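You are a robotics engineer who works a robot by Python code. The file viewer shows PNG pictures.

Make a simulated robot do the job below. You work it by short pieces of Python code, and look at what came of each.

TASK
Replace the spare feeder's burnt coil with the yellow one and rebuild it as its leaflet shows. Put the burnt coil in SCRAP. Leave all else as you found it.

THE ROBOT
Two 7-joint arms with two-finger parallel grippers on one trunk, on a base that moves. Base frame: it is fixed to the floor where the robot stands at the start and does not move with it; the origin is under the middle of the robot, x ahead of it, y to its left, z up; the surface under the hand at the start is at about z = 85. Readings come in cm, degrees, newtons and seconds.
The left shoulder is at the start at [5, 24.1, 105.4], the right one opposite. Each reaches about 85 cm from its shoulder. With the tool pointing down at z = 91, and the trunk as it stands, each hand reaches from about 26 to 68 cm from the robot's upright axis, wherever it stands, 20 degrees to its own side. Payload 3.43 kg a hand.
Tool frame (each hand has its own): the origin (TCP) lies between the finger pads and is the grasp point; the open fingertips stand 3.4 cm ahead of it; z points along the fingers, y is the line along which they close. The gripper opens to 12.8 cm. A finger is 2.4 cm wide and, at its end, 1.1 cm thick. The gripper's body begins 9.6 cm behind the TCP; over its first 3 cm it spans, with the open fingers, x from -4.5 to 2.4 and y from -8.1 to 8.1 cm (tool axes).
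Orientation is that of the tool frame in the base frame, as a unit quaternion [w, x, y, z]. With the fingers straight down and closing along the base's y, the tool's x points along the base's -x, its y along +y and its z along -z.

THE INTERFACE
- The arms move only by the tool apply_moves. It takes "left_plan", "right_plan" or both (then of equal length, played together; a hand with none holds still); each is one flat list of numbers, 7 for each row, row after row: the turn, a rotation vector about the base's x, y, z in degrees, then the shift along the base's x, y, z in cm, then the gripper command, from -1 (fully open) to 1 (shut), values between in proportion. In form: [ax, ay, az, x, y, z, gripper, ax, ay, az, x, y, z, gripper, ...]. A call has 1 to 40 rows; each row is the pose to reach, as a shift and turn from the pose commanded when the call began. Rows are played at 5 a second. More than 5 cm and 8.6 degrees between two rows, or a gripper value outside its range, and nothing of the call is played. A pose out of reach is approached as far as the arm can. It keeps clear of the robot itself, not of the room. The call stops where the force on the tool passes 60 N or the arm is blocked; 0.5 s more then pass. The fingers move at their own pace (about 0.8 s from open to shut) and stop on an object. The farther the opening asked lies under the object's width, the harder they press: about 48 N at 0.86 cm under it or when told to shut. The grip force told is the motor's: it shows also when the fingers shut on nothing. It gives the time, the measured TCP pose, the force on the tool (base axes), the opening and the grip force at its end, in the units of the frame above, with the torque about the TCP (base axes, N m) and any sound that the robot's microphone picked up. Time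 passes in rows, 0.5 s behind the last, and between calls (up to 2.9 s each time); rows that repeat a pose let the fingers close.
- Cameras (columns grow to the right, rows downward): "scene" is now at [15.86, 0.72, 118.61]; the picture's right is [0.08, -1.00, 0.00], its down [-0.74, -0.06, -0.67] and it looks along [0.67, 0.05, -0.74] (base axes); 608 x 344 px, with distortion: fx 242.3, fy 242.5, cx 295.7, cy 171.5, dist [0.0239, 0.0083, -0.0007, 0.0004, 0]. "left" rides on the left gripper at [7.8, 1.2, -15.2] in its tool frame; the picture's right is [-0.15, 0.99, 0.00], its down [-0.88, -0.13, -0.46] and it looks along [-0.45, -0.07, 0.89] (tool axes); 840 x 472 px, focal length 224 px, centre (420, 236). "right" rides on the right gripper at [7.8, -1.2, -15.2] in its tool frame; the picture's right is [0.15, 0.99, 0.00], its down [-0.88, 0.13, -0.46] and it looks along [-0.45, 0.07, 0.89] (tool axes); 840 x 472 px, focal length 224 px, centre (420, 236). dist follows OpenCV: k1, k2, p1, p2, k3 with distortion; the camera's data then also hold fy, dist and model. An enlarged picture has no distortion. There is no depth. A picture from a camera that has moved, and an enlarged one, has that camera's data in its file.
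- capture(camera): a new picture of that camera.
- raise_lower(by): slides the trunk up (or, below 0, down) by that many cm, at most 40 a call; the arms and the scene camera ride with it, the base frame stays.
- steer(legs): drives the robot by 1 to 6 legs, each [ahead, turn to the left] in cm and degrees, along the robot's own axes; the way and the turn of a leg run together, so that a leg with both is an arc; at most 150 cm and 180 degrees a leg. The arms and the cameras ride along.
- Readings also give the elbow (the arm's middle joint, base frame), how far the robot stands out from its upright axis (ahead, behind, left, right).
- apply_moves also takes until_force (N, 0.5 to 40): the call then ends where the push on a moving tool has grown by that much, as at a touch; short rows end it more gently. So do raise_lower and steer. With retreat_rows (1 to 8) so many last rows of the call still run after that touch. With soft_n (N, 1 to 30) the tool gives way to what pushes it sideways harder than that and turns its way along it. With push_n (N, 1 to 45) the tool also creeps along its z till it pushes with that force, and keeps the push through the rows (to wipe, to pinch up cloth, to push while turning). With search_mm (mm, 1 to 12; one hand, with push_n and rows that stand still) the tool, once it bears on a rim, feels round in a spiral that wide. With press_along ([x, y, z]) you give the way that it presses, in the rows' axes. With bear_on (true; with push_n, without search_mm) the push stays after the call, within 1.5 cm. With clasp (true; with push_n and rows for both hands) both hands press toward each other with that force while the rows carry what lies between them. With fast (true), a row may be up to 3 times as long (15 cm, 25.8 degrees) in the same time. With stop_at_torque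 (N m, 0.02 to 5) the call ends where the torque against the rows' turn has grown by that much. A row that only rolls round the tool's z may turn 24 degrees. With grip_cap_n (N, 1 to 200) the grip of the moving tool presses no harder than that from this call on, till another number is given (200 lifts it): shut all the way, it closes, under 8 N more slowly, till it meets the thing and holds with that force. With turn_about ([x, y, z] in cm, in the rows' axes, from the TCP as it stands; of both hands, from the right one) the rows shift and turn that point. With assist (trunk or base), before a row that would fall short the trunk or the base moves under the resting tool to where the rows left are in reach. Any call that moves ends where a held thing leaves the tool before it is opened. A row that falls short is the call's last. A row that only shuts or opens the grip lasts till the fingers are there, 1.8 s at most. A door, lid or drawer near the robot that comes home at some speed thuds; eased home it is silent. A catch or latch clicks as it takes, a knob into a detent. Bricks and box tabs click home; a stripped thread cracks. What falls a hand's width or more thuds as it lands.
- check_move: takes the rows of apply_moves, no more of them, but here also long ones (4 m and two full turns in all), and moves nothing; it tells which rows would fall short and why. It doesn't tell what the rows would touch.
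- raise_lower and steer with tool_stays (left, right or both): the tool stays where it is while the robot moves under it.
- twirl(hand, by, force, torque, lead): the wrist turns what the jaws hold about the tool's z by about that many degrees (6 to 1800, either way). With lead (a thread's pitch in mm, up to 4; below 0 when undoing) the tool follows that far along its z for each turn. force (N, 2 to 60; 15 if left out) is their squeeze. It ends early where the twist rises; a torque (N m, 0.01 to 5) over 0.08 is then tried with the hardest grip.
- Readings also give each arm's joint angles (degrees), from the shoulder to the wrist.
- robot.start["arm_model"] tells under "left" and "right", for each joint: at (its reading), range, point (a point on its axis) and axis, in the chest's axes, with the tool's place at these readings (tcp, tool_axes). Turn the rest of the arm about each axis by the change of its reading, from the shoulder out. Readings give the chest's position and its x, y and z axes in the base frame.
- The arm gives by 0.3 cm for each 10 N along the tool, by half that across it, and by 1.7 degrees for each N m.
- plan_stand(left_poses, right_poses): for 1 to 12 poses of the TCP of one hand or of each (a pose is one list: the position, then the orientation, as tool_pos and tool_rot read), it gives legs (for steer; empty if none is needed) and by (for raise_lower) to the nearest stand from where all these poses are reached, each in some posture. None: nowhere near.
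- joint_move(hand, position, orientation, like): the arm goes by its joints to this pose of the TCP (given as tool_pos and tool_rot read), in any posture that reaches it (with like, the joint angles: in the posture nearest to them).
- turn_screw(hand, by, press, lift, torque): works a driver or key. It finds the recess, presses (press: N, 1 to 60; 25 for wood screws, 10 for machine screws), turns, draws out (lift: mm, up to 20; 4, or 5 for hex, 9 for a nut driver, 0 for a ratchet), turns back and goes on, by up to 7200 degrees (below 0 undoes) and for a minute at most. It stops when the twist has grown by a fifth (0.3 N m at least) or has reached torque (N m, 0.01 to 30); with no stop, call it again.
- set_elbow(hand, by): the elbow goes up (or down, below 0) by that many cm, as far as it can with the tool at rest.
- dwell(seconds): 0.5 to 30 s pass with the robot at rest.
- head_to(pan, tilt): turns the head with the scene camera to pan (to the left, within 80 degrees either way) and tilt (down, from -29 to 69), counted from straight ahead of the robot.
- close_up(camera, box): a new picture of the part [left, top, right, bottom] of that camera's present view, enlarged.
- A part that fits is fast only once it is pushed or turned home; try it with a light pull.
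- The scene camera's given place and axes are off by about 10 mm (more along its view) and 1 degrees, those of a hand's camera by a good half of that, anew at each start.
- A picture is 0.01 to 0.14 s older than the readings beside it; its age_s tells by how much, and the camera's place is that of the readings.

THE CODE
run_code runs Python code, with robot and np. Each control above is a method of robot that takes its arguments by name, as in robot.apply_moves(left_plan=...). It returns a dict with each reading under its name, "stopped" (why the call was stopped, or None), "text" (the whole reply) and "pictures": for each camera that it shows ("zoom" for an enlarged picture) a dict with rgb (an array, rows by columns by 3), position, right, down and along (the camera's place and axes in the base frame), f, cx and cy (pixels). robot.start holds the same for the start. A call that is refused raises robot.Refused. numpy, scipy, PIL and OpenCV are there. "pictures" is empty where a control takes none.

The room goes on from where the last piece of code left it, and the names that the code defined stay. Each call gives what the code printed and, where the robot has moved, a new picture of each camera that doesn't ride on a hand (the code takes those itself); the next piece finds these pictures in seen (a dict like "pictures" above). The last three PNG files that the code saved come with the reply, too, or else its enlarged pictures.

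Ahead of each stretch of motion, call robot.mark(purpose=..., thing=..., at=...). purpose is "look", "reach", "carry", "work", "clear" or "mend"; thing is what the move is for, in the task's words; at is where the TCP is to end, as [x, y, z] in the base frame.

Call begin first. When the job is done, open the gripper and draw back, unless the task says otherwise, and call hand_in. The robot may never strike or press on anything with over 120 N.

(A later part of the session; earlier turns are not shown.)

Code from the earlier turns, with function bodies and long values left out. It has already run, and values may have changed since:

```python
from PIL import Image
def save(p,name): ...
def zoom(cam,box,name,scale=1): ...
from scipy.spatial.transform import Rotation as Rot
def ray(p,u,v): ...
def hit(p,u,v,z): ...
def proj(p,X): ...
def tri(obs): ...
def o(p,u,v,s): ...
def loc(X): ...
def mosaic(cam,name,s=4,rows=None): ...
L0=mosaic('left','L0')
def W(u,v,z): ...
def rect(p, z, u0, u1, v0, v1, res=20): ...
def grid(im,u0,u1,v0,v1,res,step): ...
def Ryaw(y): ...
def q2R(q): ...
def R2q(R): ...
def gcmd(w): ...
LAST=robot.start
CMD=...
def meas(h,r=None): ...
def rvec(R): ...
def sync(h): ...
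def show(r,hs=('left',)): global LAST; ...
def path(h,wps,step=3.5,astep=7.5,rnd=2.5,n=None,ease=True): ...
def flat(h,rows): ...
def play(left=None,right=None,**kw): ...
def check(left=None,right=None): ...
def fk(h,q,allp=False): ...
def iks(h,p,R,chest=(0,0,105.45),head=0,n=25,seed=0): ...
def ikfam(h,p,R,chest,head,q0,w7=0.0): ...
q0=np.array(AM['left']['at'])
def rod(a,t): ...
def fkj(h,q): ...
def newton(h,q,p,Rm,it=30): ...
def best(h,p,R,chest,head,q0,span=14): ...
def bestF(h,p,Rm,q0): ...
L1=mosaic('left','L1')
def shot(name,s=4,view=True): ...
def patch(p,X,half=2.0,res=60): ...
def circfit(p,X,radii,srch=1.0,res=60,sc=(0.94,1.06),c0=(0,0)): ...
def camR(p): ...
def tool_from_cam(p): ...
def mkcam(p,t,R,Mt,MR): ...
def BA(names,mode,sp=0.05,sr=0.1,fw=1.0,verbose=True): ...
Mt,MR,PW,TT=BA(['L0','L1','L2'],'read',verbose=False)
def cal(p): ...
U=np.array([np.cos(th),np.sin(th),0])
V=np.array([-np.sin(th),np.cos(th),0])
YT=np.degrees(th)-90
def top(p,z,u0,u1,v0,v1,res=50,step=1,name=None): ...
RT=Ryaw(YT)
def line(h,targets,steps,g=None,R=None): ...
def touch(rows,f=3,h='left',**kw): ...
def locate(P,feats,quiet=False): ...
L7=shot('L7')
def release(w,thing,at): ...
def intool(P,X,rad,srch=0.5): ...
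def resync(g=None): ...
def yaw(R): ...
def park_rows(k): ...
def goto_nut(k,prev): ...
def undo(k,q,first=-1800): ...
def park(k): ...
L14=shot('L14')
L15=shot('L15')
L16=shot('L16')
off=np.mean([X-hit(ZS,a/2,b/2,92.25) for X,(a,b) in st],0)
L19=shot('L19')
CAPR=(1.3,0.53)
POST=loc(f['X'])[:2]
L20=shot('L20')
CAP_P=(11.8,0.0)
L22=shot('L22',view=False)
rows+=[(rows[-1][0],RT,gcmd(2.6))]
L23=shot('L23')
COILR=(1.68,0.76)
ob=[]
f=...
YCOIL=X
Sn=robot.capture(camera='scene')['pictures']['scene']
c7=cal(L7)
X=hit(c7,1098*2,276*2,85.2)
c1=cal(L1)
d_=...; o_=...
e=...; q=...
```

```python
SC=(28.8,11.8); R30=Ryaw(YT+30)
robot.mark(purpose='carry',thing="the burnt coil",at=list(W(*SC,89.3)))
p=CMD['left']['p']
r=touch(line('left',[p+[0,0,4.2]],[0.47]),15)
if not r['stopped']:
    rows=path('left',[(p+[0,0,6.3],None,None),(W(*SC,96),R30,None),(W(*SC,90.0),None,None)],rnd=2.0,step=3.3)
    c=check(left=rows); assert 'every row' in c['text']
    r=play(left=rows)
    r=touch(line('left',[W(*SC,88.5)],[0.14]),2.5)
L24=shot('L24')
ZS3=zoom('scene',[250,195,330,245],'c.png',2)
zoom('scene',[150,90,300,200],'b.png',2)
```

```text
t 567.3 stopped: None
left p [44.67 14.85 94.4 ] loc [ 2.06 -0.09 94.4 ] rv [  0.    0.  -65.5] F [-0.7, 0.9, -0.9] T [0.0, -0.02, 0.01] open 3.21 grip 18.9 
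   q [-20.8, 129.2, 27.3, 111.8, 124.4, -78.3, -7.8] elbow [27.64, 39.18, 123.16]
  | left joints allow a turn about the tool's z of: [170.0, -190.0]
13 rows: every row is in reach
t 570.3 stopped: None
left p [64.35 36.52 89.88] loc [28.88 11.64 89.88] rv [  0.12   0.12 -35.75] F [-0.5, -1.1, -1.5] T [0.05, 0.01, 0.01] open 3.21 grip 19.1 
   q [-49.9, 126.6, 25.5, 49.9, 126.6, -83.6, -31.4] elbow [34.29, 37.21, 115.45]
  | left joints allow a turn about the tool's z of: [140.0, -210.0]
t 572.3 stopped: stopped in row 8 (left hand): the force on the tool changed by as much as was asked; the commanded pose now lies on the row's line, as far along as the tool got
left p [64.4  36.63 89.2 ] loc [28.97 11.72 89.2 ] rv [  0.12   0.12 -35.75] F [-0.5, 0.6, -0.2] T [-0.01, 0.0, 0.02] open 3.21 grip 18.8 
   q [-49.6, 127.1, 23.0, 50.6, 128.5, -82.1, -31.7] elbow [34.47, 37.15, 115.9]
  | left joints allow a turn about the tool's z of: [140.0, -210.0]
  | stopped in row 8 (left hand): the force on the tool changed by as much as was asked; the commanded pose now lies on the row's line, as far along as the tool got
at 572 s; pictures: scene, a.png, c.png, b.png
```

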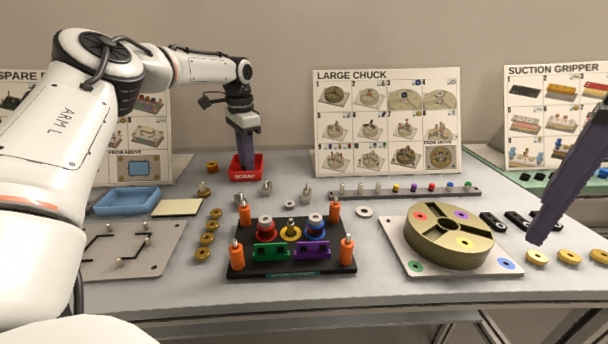

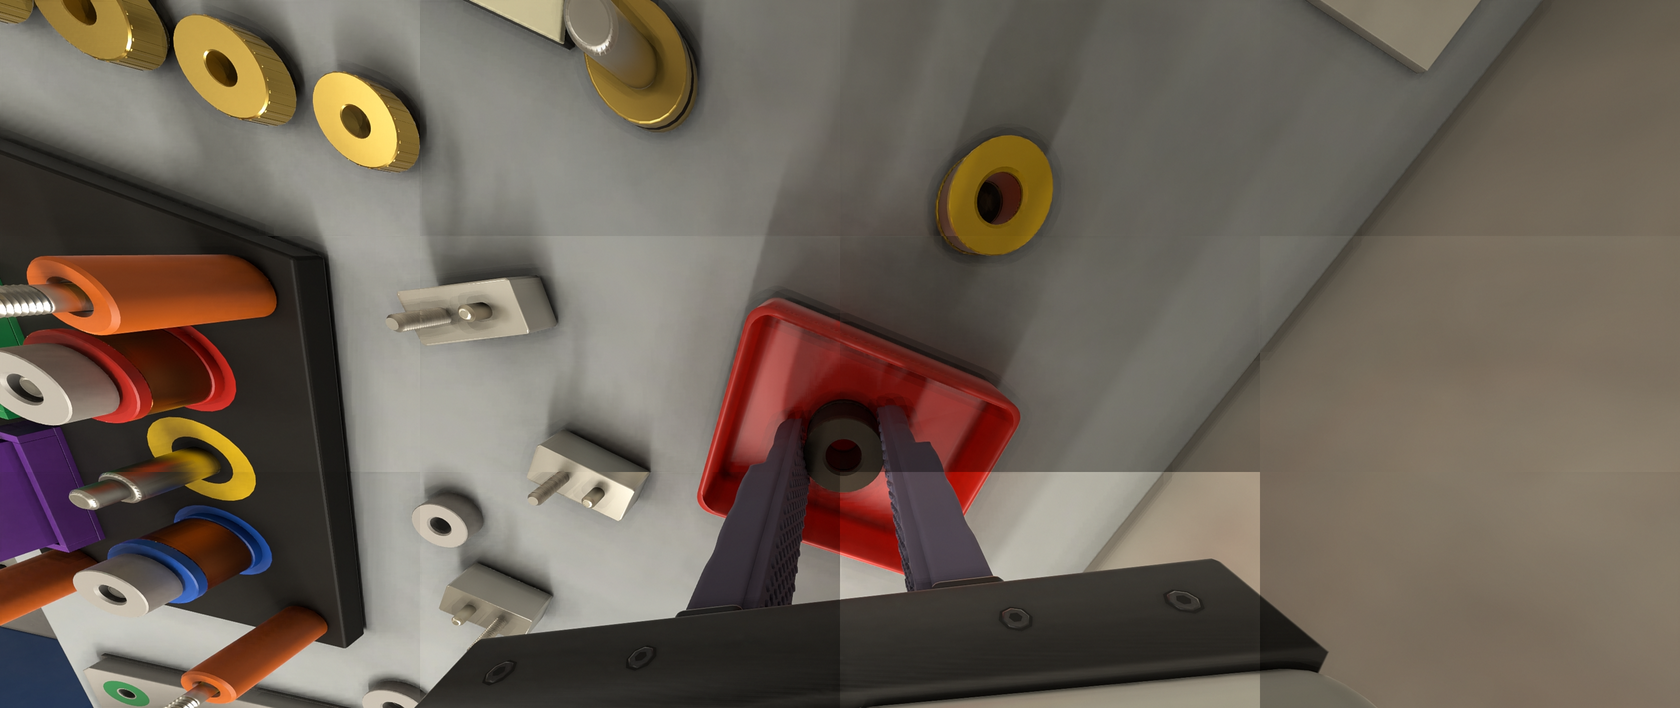

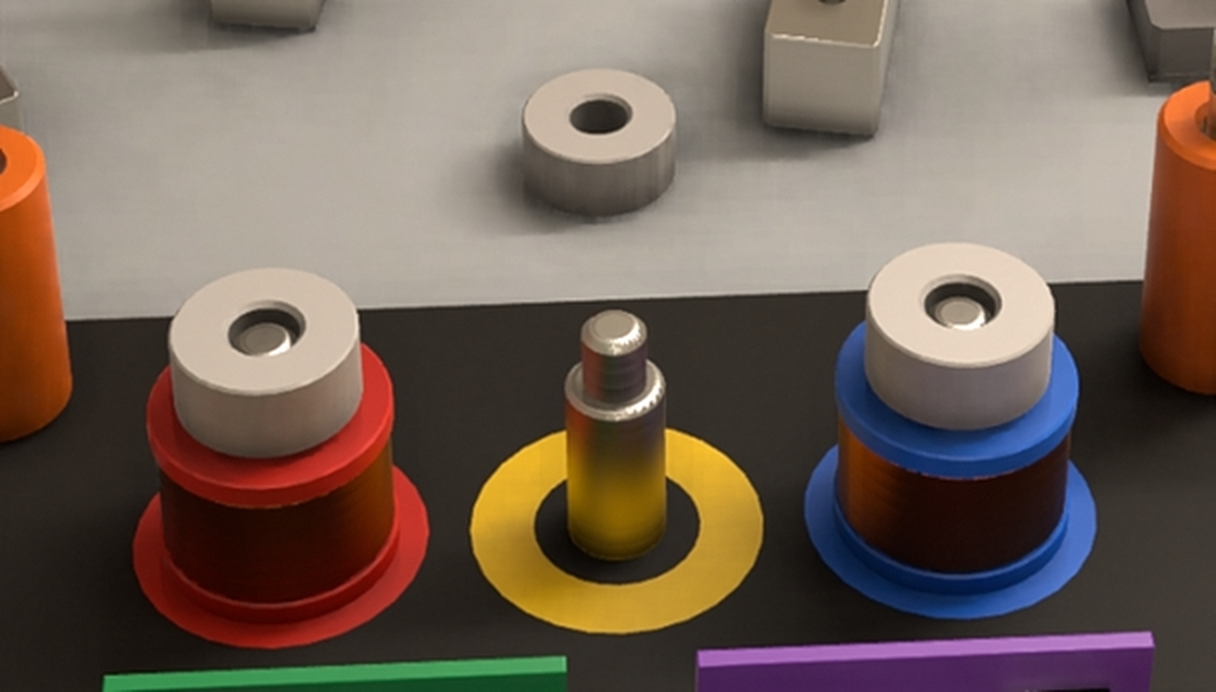

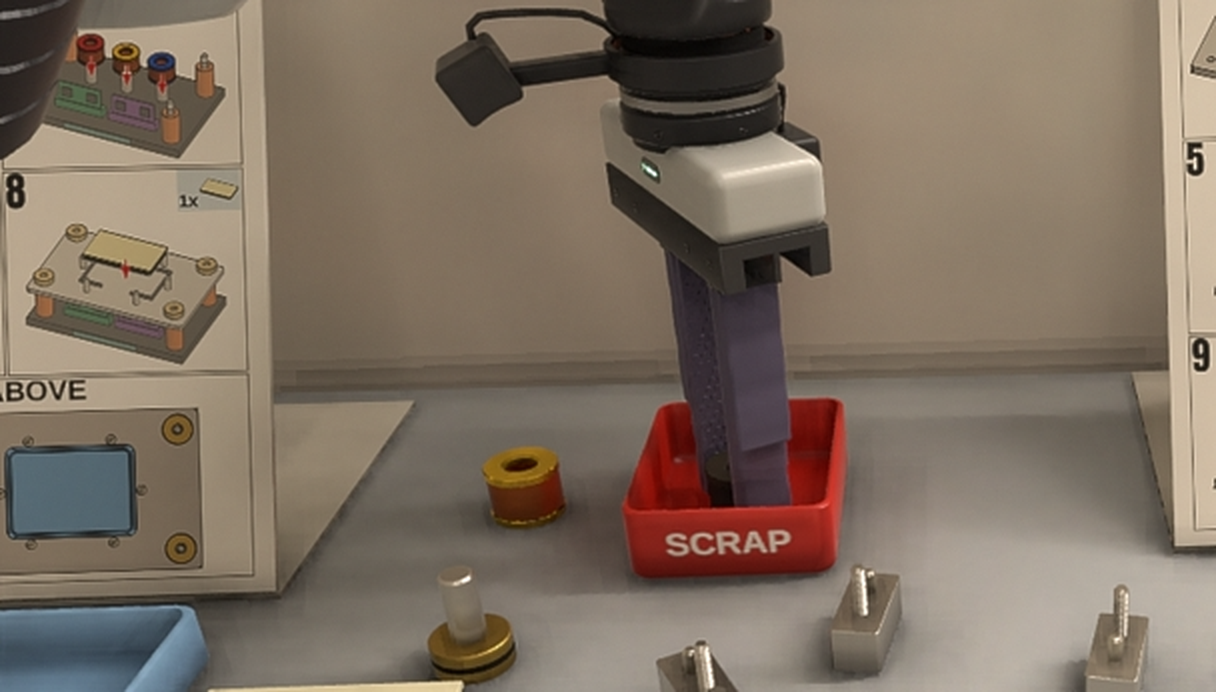

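```python
f,q=intool(L24,YCOIL+[0,0,0.1],COILR); print(loc(f['X']),f['r'])
YC=(loc(f['X'])[:2]+loc(YCOIL)[:2])/2
release(4.7,"the burnt coil",W(*SC,94))
robot.mark(purpose='reach',thing="the yellow coil",at=list(W(*YC,89.0)))
rows=path('left',[(W(*SC,94.2),None,None),(W(YC[0],YC[1],94.0),None,gcmd(5.1)),(W(*YC,89.0),None,None)],rnd=1.8,step=3)
c=check(left=rows); assert 'every row' in c['text']
r=play(left=rows+[rows[-1]])
L25=shot('L25')
f,q=intool(L25,W(*YC,87.45),COILR); print(loc(f['X']),f['r'],q)
Image.fromarray(f['vis']).resize((480,480)).save('b.png')
zoom('scene',[120,90,300,200],'c.png',2)
```

```text
[30.38 22.09 87.46] [1.69 0.75]
t 573.1 stopped: None
left p [64.4  36.63 89.19] loc [28.97 11.72 89.19] rv [  0.12   0.12 -35.75] F [0.7, 0.0, 0.0] T [0.01, -0.01, -0.02] open 4.68 grip 0.1 
   q [-49.6, 127.0, 23.0, 50.6, 128.5, -82.1, -31.7] elbow [34.55, 37.17, 115.68]
  | left joints allow a turn about the tool's z of: [140.0, -210.0]
9 rows: every row is in reach
t 575.3 stopped: None
left p [61.47 46.64 88.94] loc [30.39 22.06 88.94] rv [  0.23  -0.35 -35.75] F [-0.5, -0.2, 0.0] T [-0.02, 0.02, 0.03] open 5.1 grip 0.1 
   q [-44.8, 117.6, 20.9, 45.7, 122.7, -85.1, -42.8] elbow [31.82, 41.19, 114.0]
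  | left joints allow a turn about the tool's z of: [130.0, -220.0]
[30.27 22.18 87.45] [1.7  0.74] [ 0.18 -0.05  1.49]
at 575 s; pictures: scene, a.png, b.png, c.png
```

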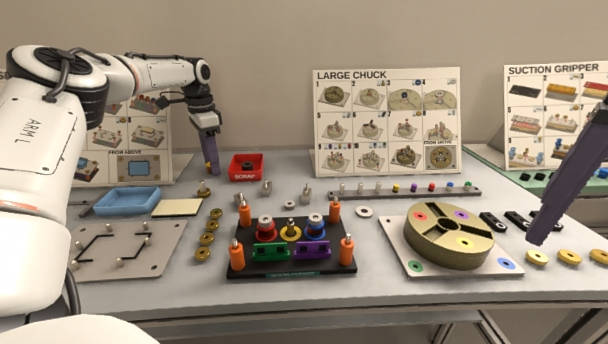

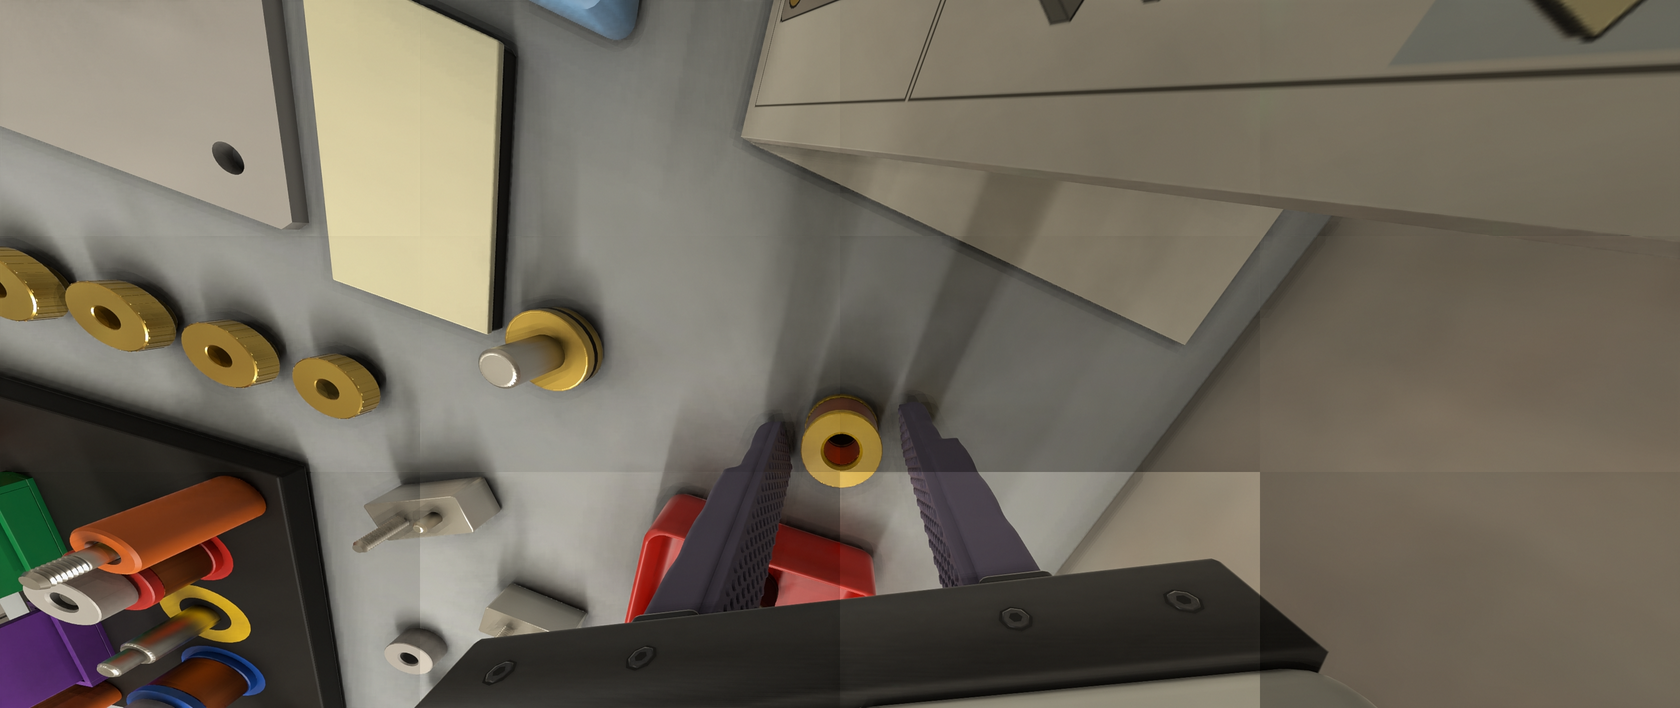

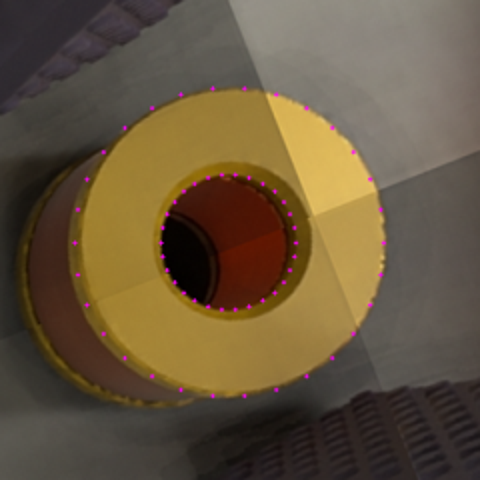

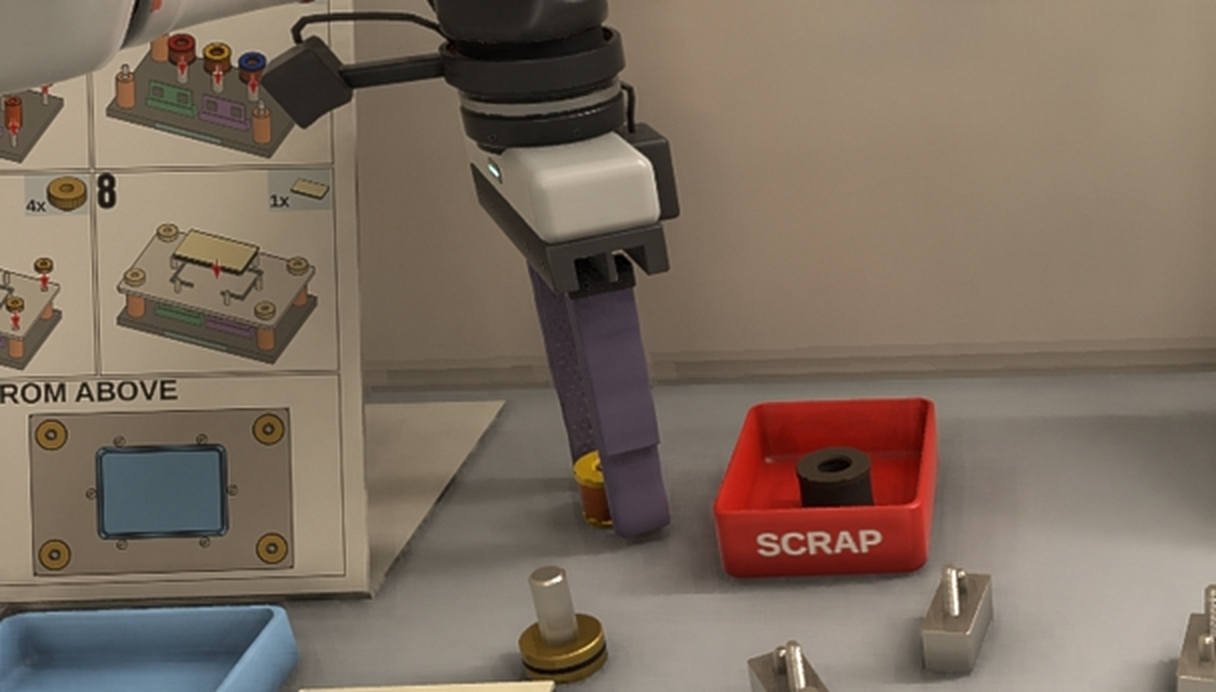

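```python
p=CMD['left']['p']+R30.apply([0.12,-0.03,0])
r=play(left=[(p,R30,gcmd(2.6))],grip_cap_n=20)
assert 3.0<r['left_opening']<3.4
robot.mark(purpose='carry',thing="the yellow coil",at=list(W(*POST,90.3)))
rows=path('left',[(p+[0,0,7.5],None,None),(W(*POST,97.0),RT,None),(W(*POST,94.7),None,None)],rnd=2.0,step=3.3)
c=check(left=rows); assert 'every row' in c['text']
r=play(left=rows+[rows[-1]])
L26=shot('L26')
z=LAST['left_tool_pos'][2]
f,q=intool(L26,W(*POST,z-1.49),(1.66,0.86)); print('coil',loc(f['X']),f['r'],q); v1=f['vis']
g=circfit(cal(L26),W(2.08,4.82,90.25),CAPR,srch=0.5); print('red cap',loc(g['X']),g['r'])
for P in (L19,L20,L23): g2=circfit(cal(P),W(2.08,4.82,90.25),CAPR,srch=0.5); print('red cap',loc(g2['X']),g2['r'])
Image.fromarray(np.hstack([v1,g['vis']])).resize((960,480)).save('b.png')
zoom('scene',[250,185,330,240],'c.png',2)
```

```text
t 576.6 stopped: None
left p [61.34 46.81 88.88] loc [30.34 22.26 88.88] rv [  0.23  -0.35 -35.75] F [-1.6, 0.6, -0.2] T [-0.02, -0.01, 0.0] open 3.36 grip 12.9 
   q [-44.7, 117.4, 20.9, 45.8, 122.6, -85.1, -42.8] elbow [31.82, 41.19, 114.0]
  | left joints allow a turn about the tool's z of: [130.0, -220.0]
16 rows: every row is in reach
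t 580.1 stopped: None
left p [44.65 14.93 94.73] loc [ 2.08 -0.01 94.73] rv [  0.     0.12 -65.92] F [-0.1, -0.4, -1.3] T [0.02, 0.01, 0.01] open 3.34 grip 18.4 
   q [-20.6, 128.9, 27.6, 111.5, 124.6, -79.0, -8.1] elbow [27.23, 39.22, 123.26]
  | left joints allow a turn about the tool's z of: [170.0, -190.0]
coil [ 2.07  0.02 93.24] [1.67 0.87] [ 0.02 -0.01  1.49]
red cap [ 1.94  4.74 90.25] [1.3  0.49]
red cap [ 2.07  4.84 90.25] [1.3  0.49]
red cap [ 1.93  4.85 90.25] [1.28 0.52]
red cap [ 2.    4.76 90.25] [1.29 0.49]
at 580 s; pictures: scene, a.png, b.png, c.png
```

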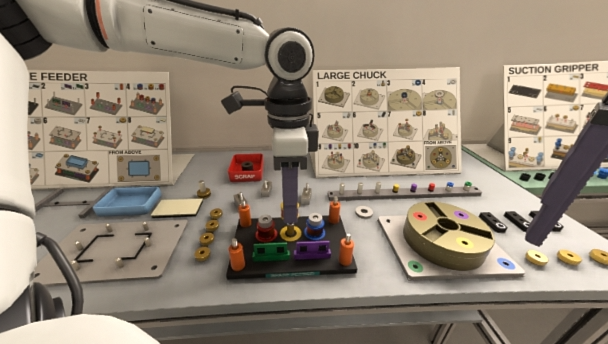

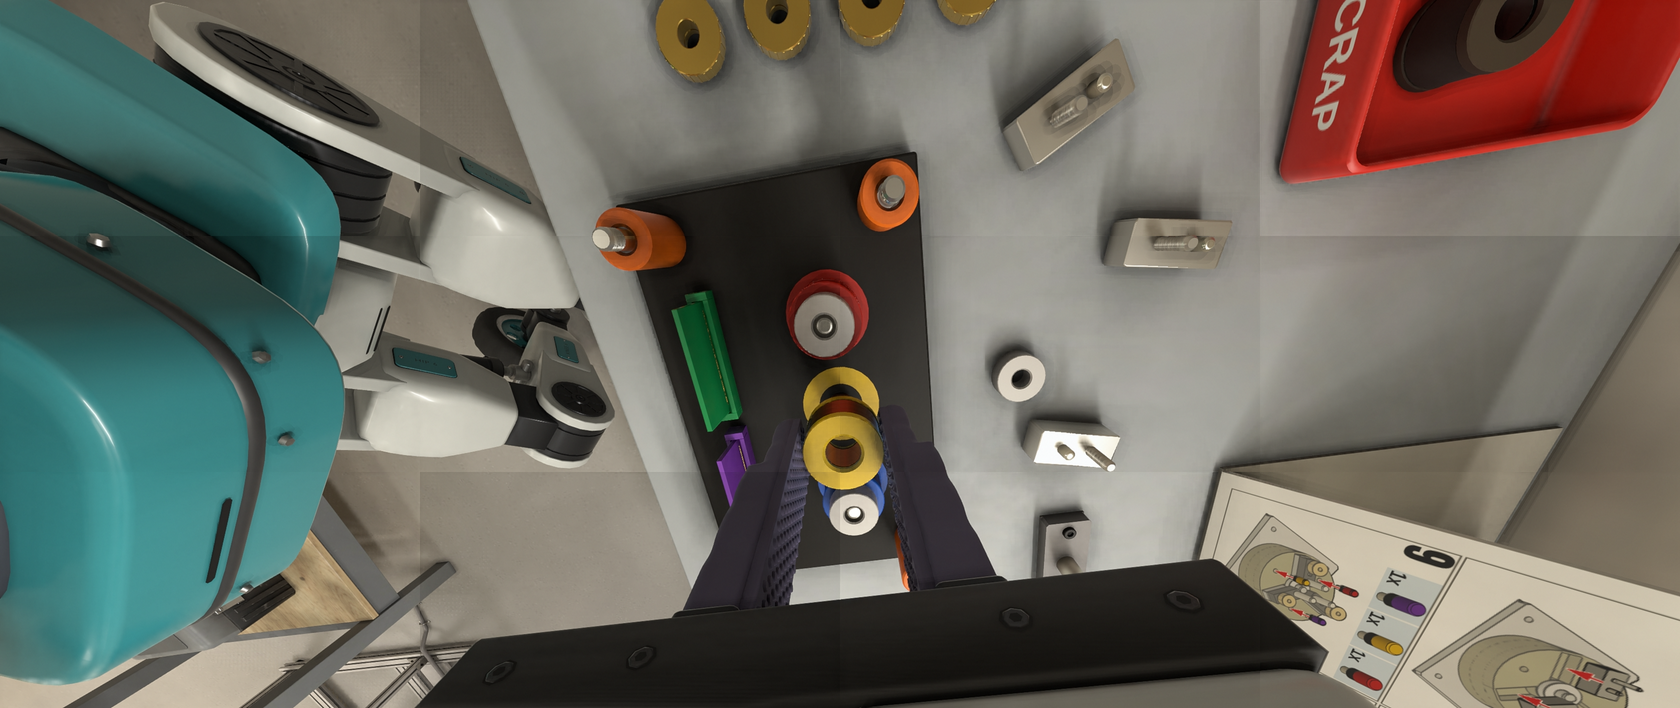

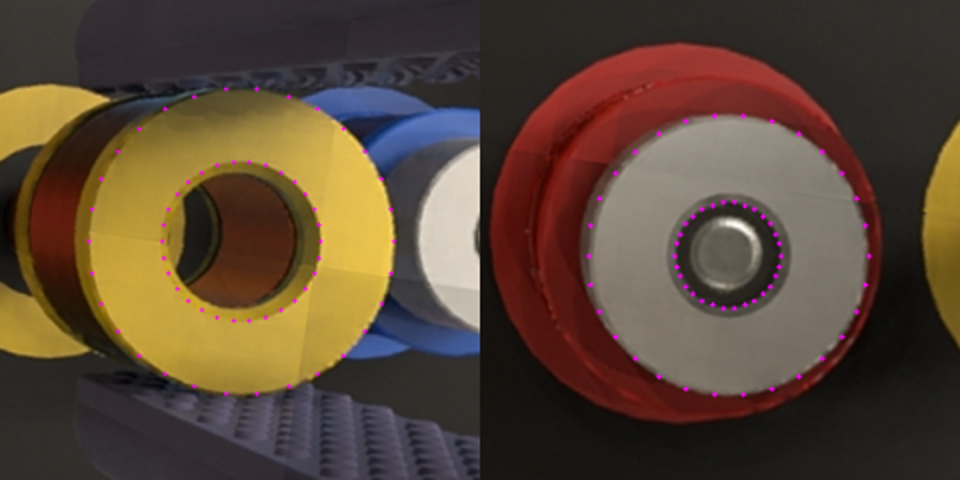

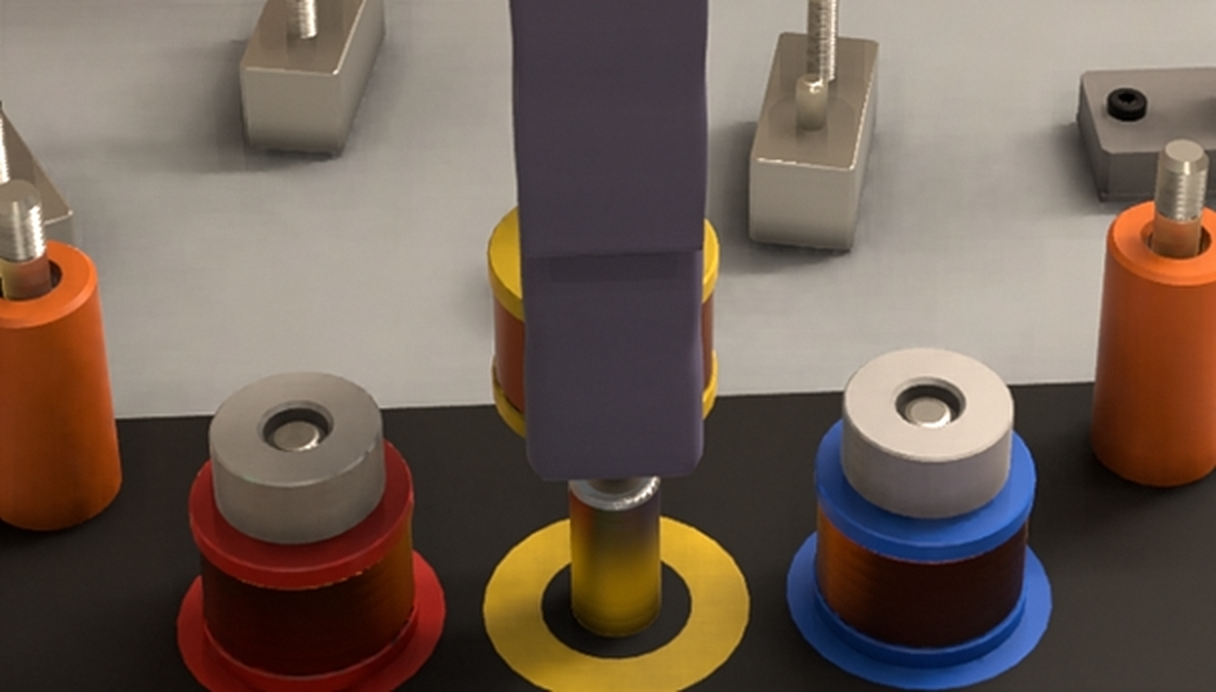

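```python
P2=POST+[-0.09,-0.06]
r=touch(line('left',[W(*P2,93.4),W(*P2,92.0),W(*P2,90.8),W(*P2,89.7)],[0.45,0.25,0.4,0.12]),5)
L27=shot('L27')
zoom('scene',[250,195,330,245],'c.png',2)
zoom('left',[375,140,460,260],'b.png',1.5)
```

```text
t 584.5 stopped: stopped in row 20 (left hand): the force on the tool changed by as much as was asked; the commanded pose now lies on the row's line, as far along as the tool got
left p [44.52 14.98 90.42] loc [ 1.98  0.09 90.42] rv [ -0.12   0.   -65.76] F [-0.5, -0.2, 0.1] T [0.0, -0.04, 0.02] open 3.34 grip 18.2 
   q [-24.7, 128.1, 25.5, 114.8, 120.3, -72.8, -5.8] elbow [28.7, 39.12, 121.88]
  | left joints allow a turn about the tool's z of: [170.0, -190.0]
  | stopped in row 20 (left hand): the force on the tool changed by as much as was asked; the commanded pose now lies on the row's line, as far along as the tool got
at 584 s; pictures: scene, a.png, c.png, b.png
```

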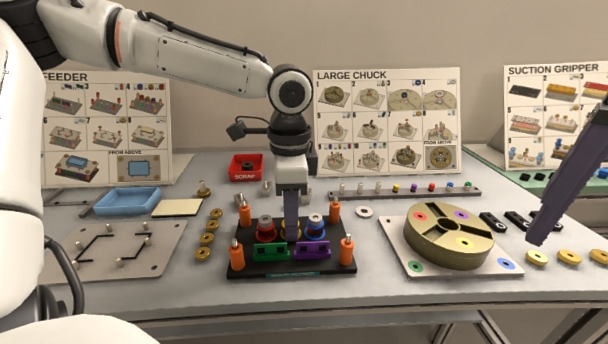

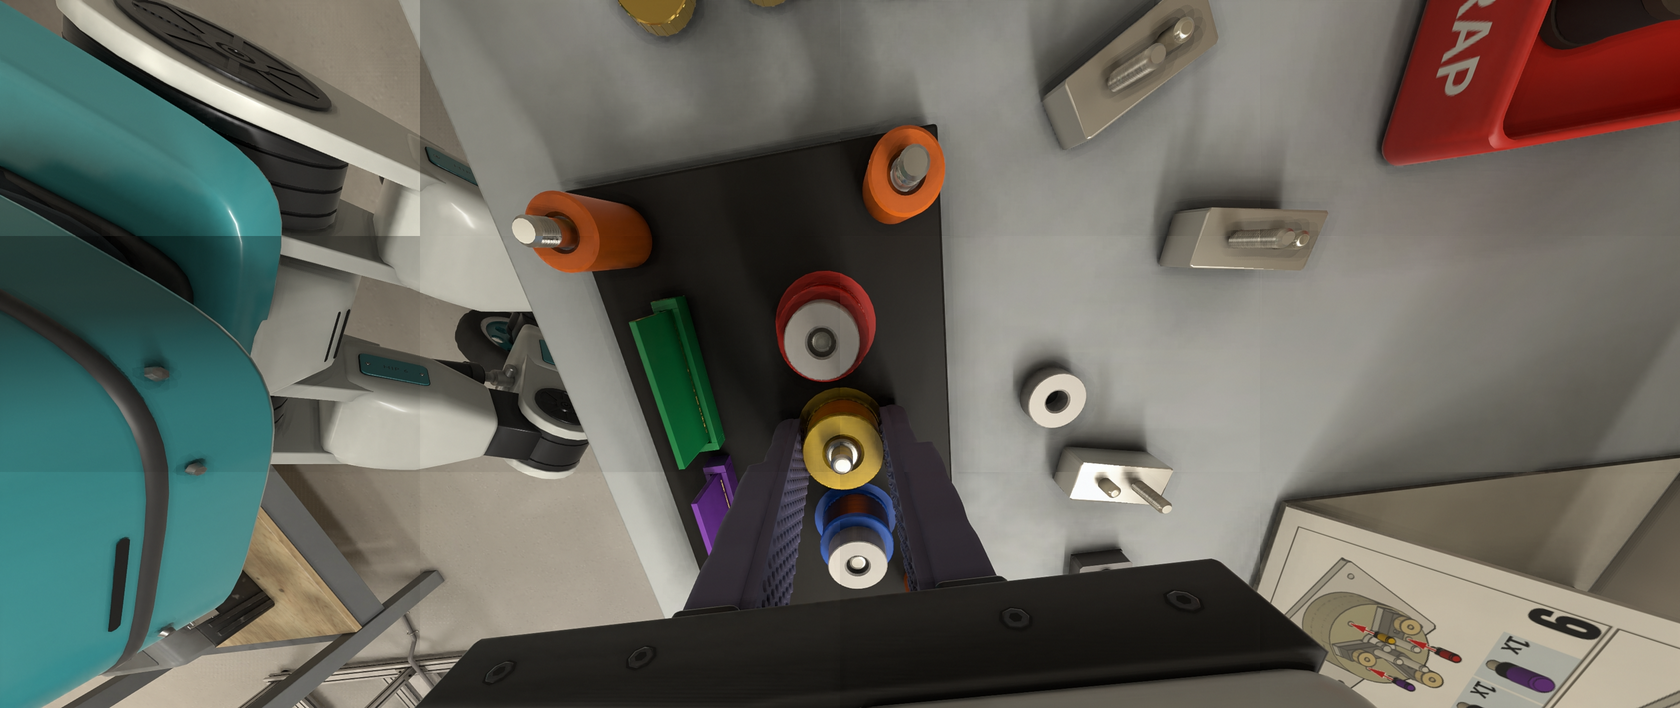

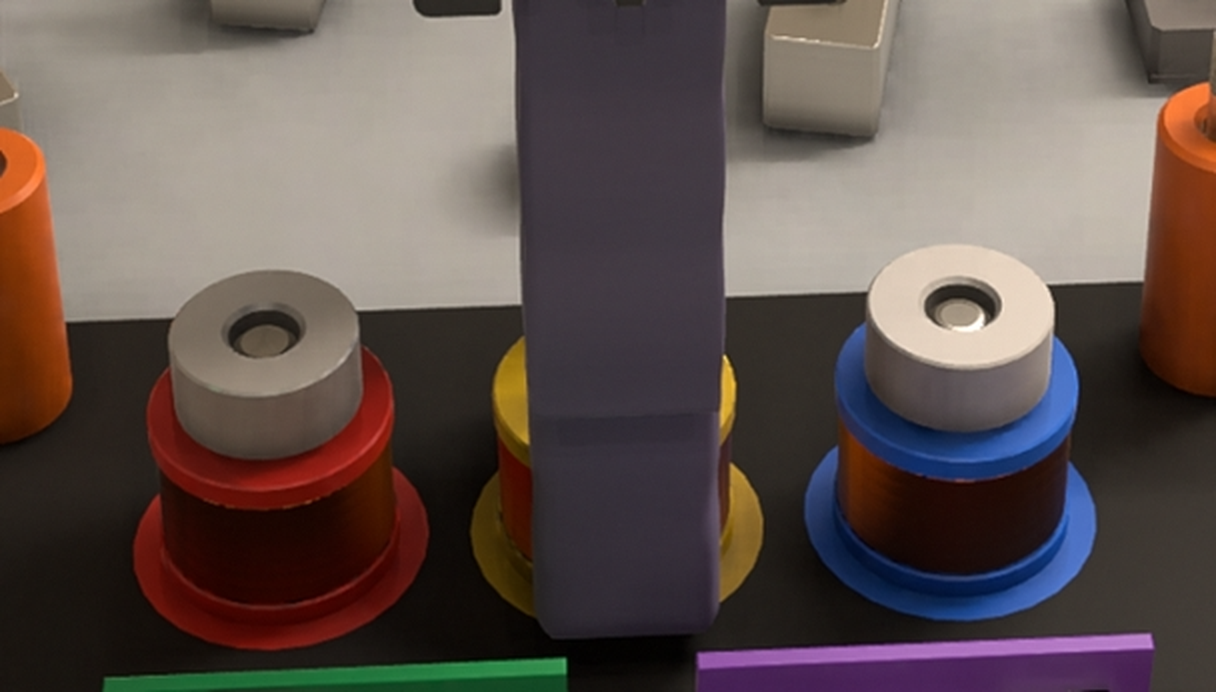

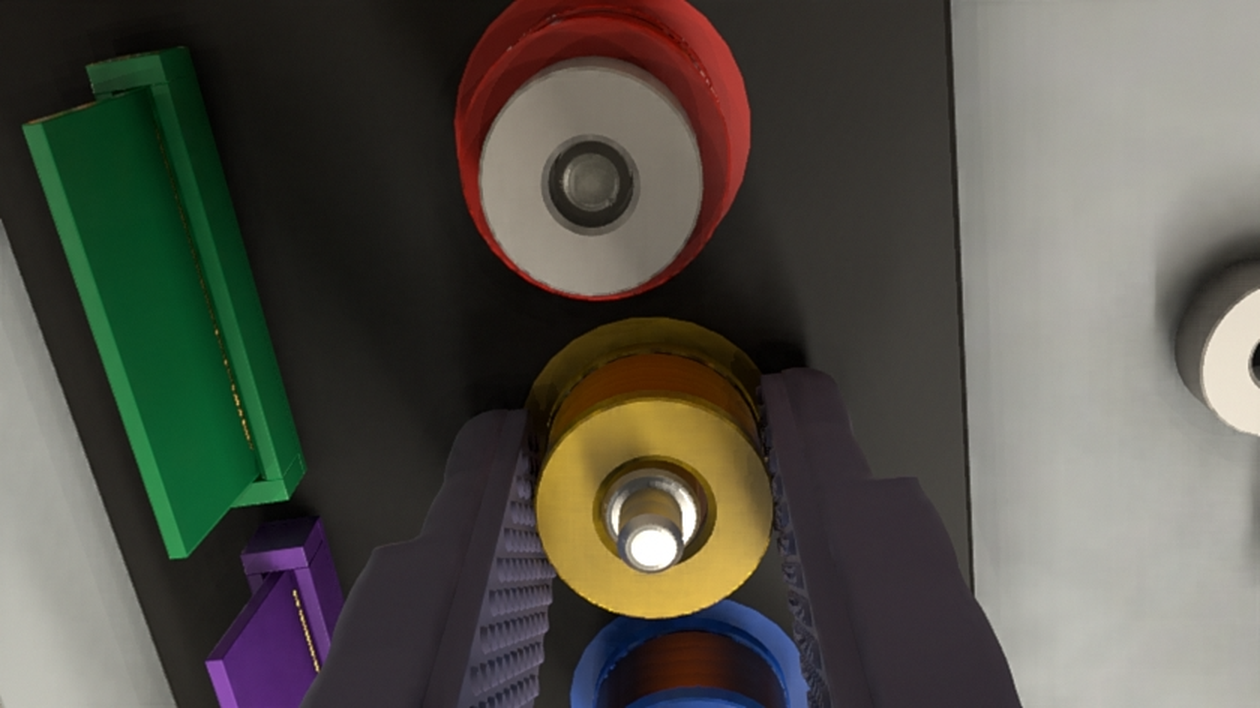

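```python
release(4.8,"the yellow coil",W(*POST,95))
for P in (L22,L23,L26,L27):
    f=circfit(cal(P),W(11.8,-0.1,86.35),CAPR,srch=0.5); print(loc(f['X']),f['r'])
CP=np.array([11.8,-0.05])
robot.mark(purpose='reach',thing="the coil's steel cap",at=list(W(*CP,88.55)))
rows=path('left',[(W(*P2,95.4),None,None),(W(*CP,95),None,gcmd(4.0)),(W(*CP,88.6),None,None)],rnd=1.3,step=3)
r=play(left=rows+[rows[-1]])
L28=shot('L28')
f,q=intool(L28,W(*CP,86.35),CAPR); print(loc(f['X']),f['r'],q)
Image.fromarray(f['vis']).resize((480,480)).save('b.png')
zoom('scene',[250,195,330,245],'c.png',2)
```

```text
t 585.2 stopped: None
left p [44.67 14.97 90.34] loc [ 2.11  0.02 90.34] rv [  0.     0.12 -65.76] F [-0.3, -0.2, -0.2] T [0.01, -0.01, -0.02] open 4.87 grip 0.0 
   q [-24.5, 127.9, 25.4, 114.9, 120.1, -72.9, -5.9] elbow [28.46, 39.32, 122.0]
  | left joints allow a turn about the tool's z of: [170.0, -190.0]
[11.83 -0.05 86.35] [1.25 0.54]
[11.77  0.03 86.35] [1.25 0.55]
[11.75 -0.06 86.35] [1.26 0.55]
[11.72  0.14 86.35] [1.25 0.55]
t 587.8 stopped: None
left p [53.63 18.96 88.39] loc [11.92  0.   88.39] rv [  0.12   0.12 -65.82] F [0.0, -0.2, 0.6] T [0.03, 0.0, 0.0] open 4.04 grip 0.0 
   q [-35.7, 128.0, 26.2, 95.4, 119.6, -73.4, -21.6] elbow [31.4, 37.79, 119.6]
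  | left joints allow a turn about the tool's z of: [150.0, -200.0]
[11.98  0.09 86.35] [1.24 0.54] [0.08 0.06 2.04]
at 588 s; pictures: scene, a.png, b.png, c.png
```

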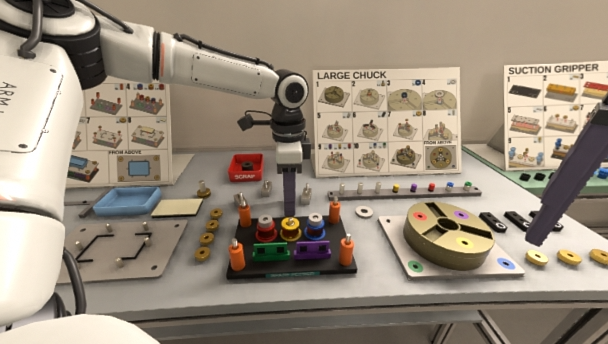

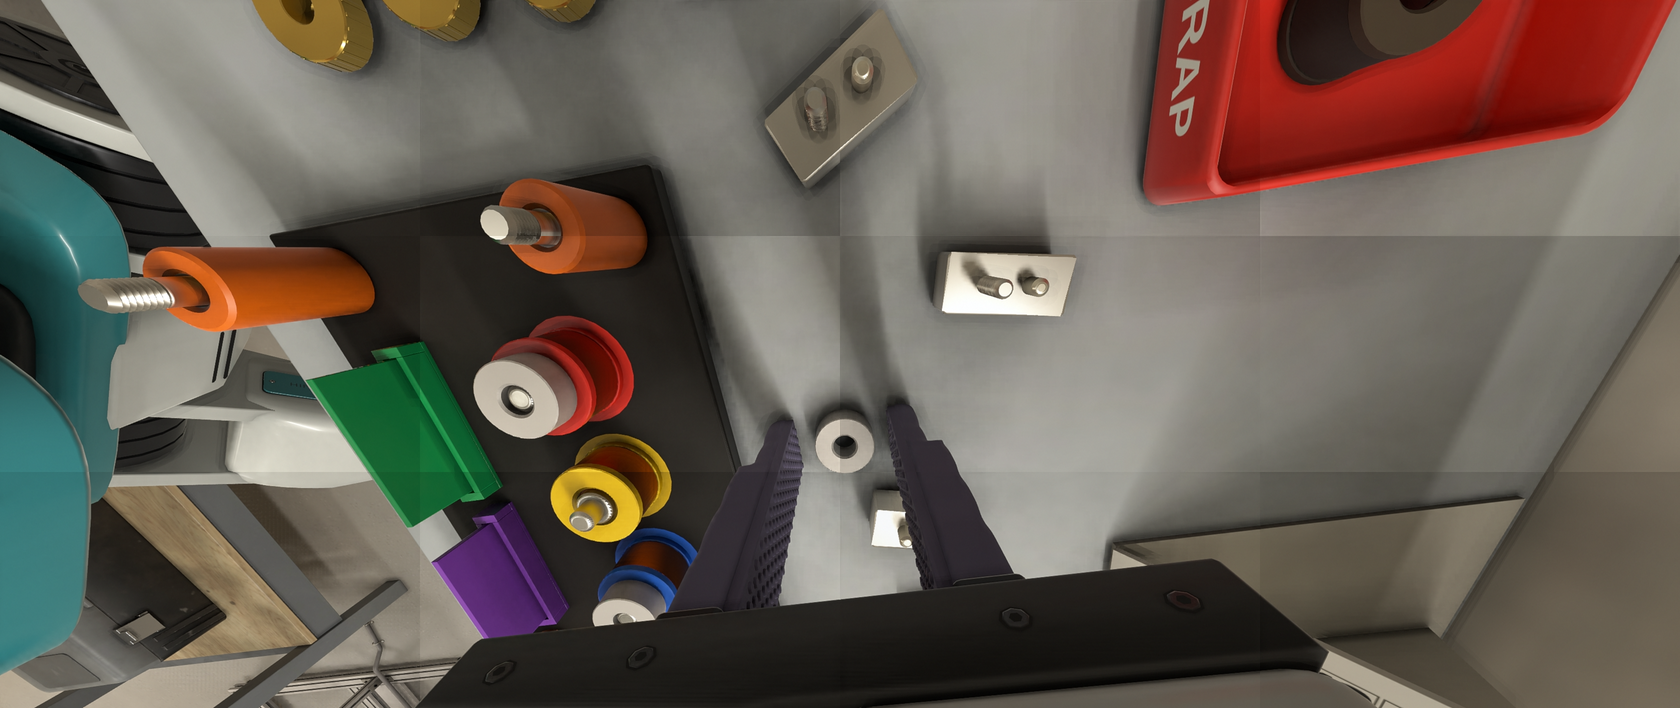

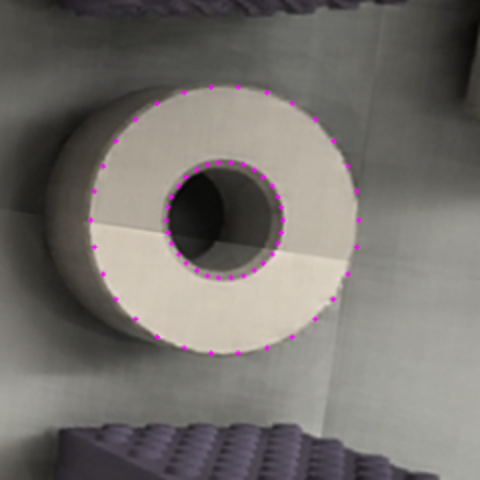

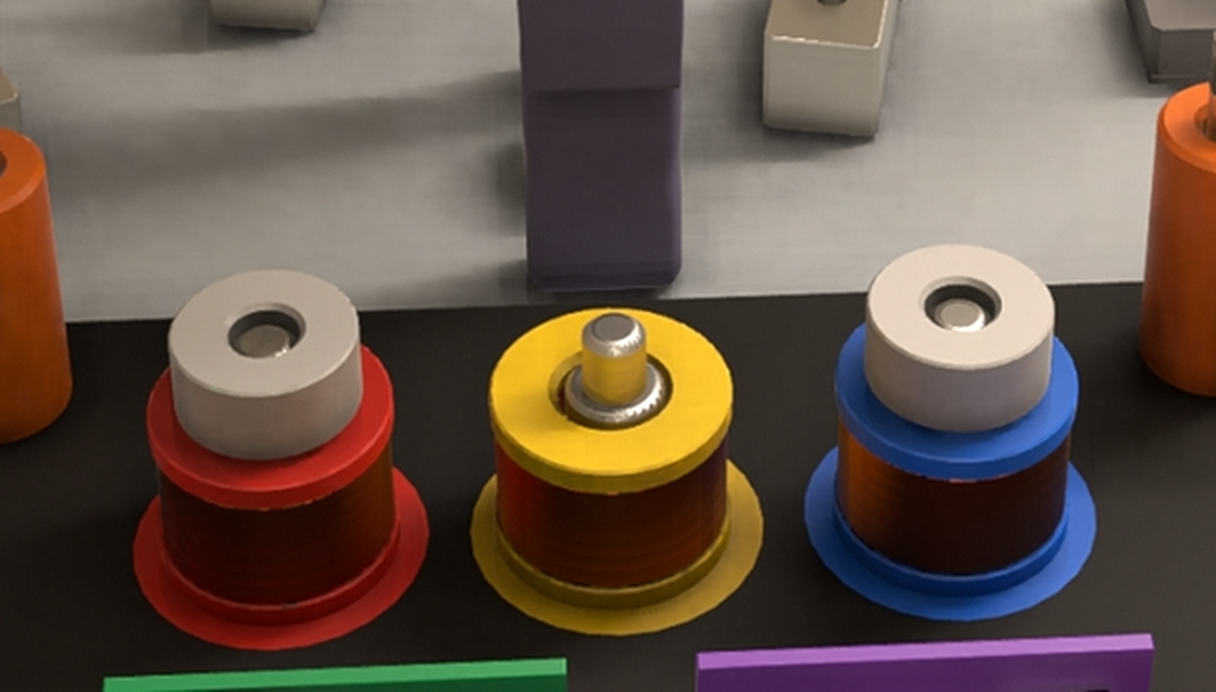

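```python
p=CMD['left']['p']+RT.apply([0.06,0.05,0])+[0,0,0.3]
r=play(left=[(p,RT,CMD['left']['g']),(p,RT,gcmd(1.4))],grip_cap_n=200)
assert 2.2<r['left_opening']<2.6
CAPZ0=r['left_tool_pos'][2]
robot.mark(purpose='carry',thing="the coil's steel cap",at=list(W(*POST,92.6)))
P3=POST+[-0.05,-0.04]
rows=path('left',[(W(*CP,95.6),None,None),(W(*P3,96.0),None,None),(W(*P3,94.3),None,None)],rnd=1.3,step=3)
r=play(left=rows+[rows[-1]])
L29=shot('L29')
z=LAST['left_tool_pos'][2]
f,q=intool(L29,W(*POST,z-(CAPZ0-86.35)),CAPR); print('cap',loc(f['X']),f['r'],q); v1=f['vis']
g=circfit(cal(L29),W(2.0,4.8,90.25),CAPR,srch=0.5); print('red cap',loc(g['X']),g['r'])
h=circfit(cal(L29),W(2.0,-4.8,90.25),CAPR,srch=0.5); print('blue cap',loc(h['X']),h['r'])
Image.fromarray(np.hstack([v1,g['vis'],h['vis']])).resize((1440,480)).save('b.png')
zoom('scene',[250,185,330,240],'c.png',2)
```

```text
t 588.7 stopped: None
left p [53.48 18.78 88.71] loc [11.71 -0.1  88.71] rv [  0.12   0.12 -65.82] F [-0.4, 0.3, -0.2] T [0.01, -0.01, 0.0] open 2.38 grip 45.0 
   q [-35.4, 128.0, 26.3, 95.2, 119.8, -73.8, -21.7] elbow [31.46, 38.07, 119.95]
  | left joints allow a turn about the tool's z of: [150.0, -200.0]
t 590.9 stopped: None
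left p [44.83 14.86 94.09] loc [ 2.21 -0.14 94.09] rv [  0.12   0.12 -65.82] F [-0.3, 0.3, 0.4] T [0.02, -0.01, -0.02] open 2.38 grip 44.4 
   q [-21.8, 128.5, 28.3, 111.9, 123.5, -78.6, -7.3] elbow [27.78, 39.34, 122.6]
  | left joints allow a turn about the tool's z of: [170.0, -190.0]
cap [ 2.23 -0.07 91.73] [1.25 0.54] [0.06 0.02 2.36]
red cap [ 2.04  4.78 90.25] [1.29 0.57]
blue cap [ 2.05 -4.77 90.25] [1.27 0.55]
at 591 s; pictures: scene, a.png, b.png, c.png
```

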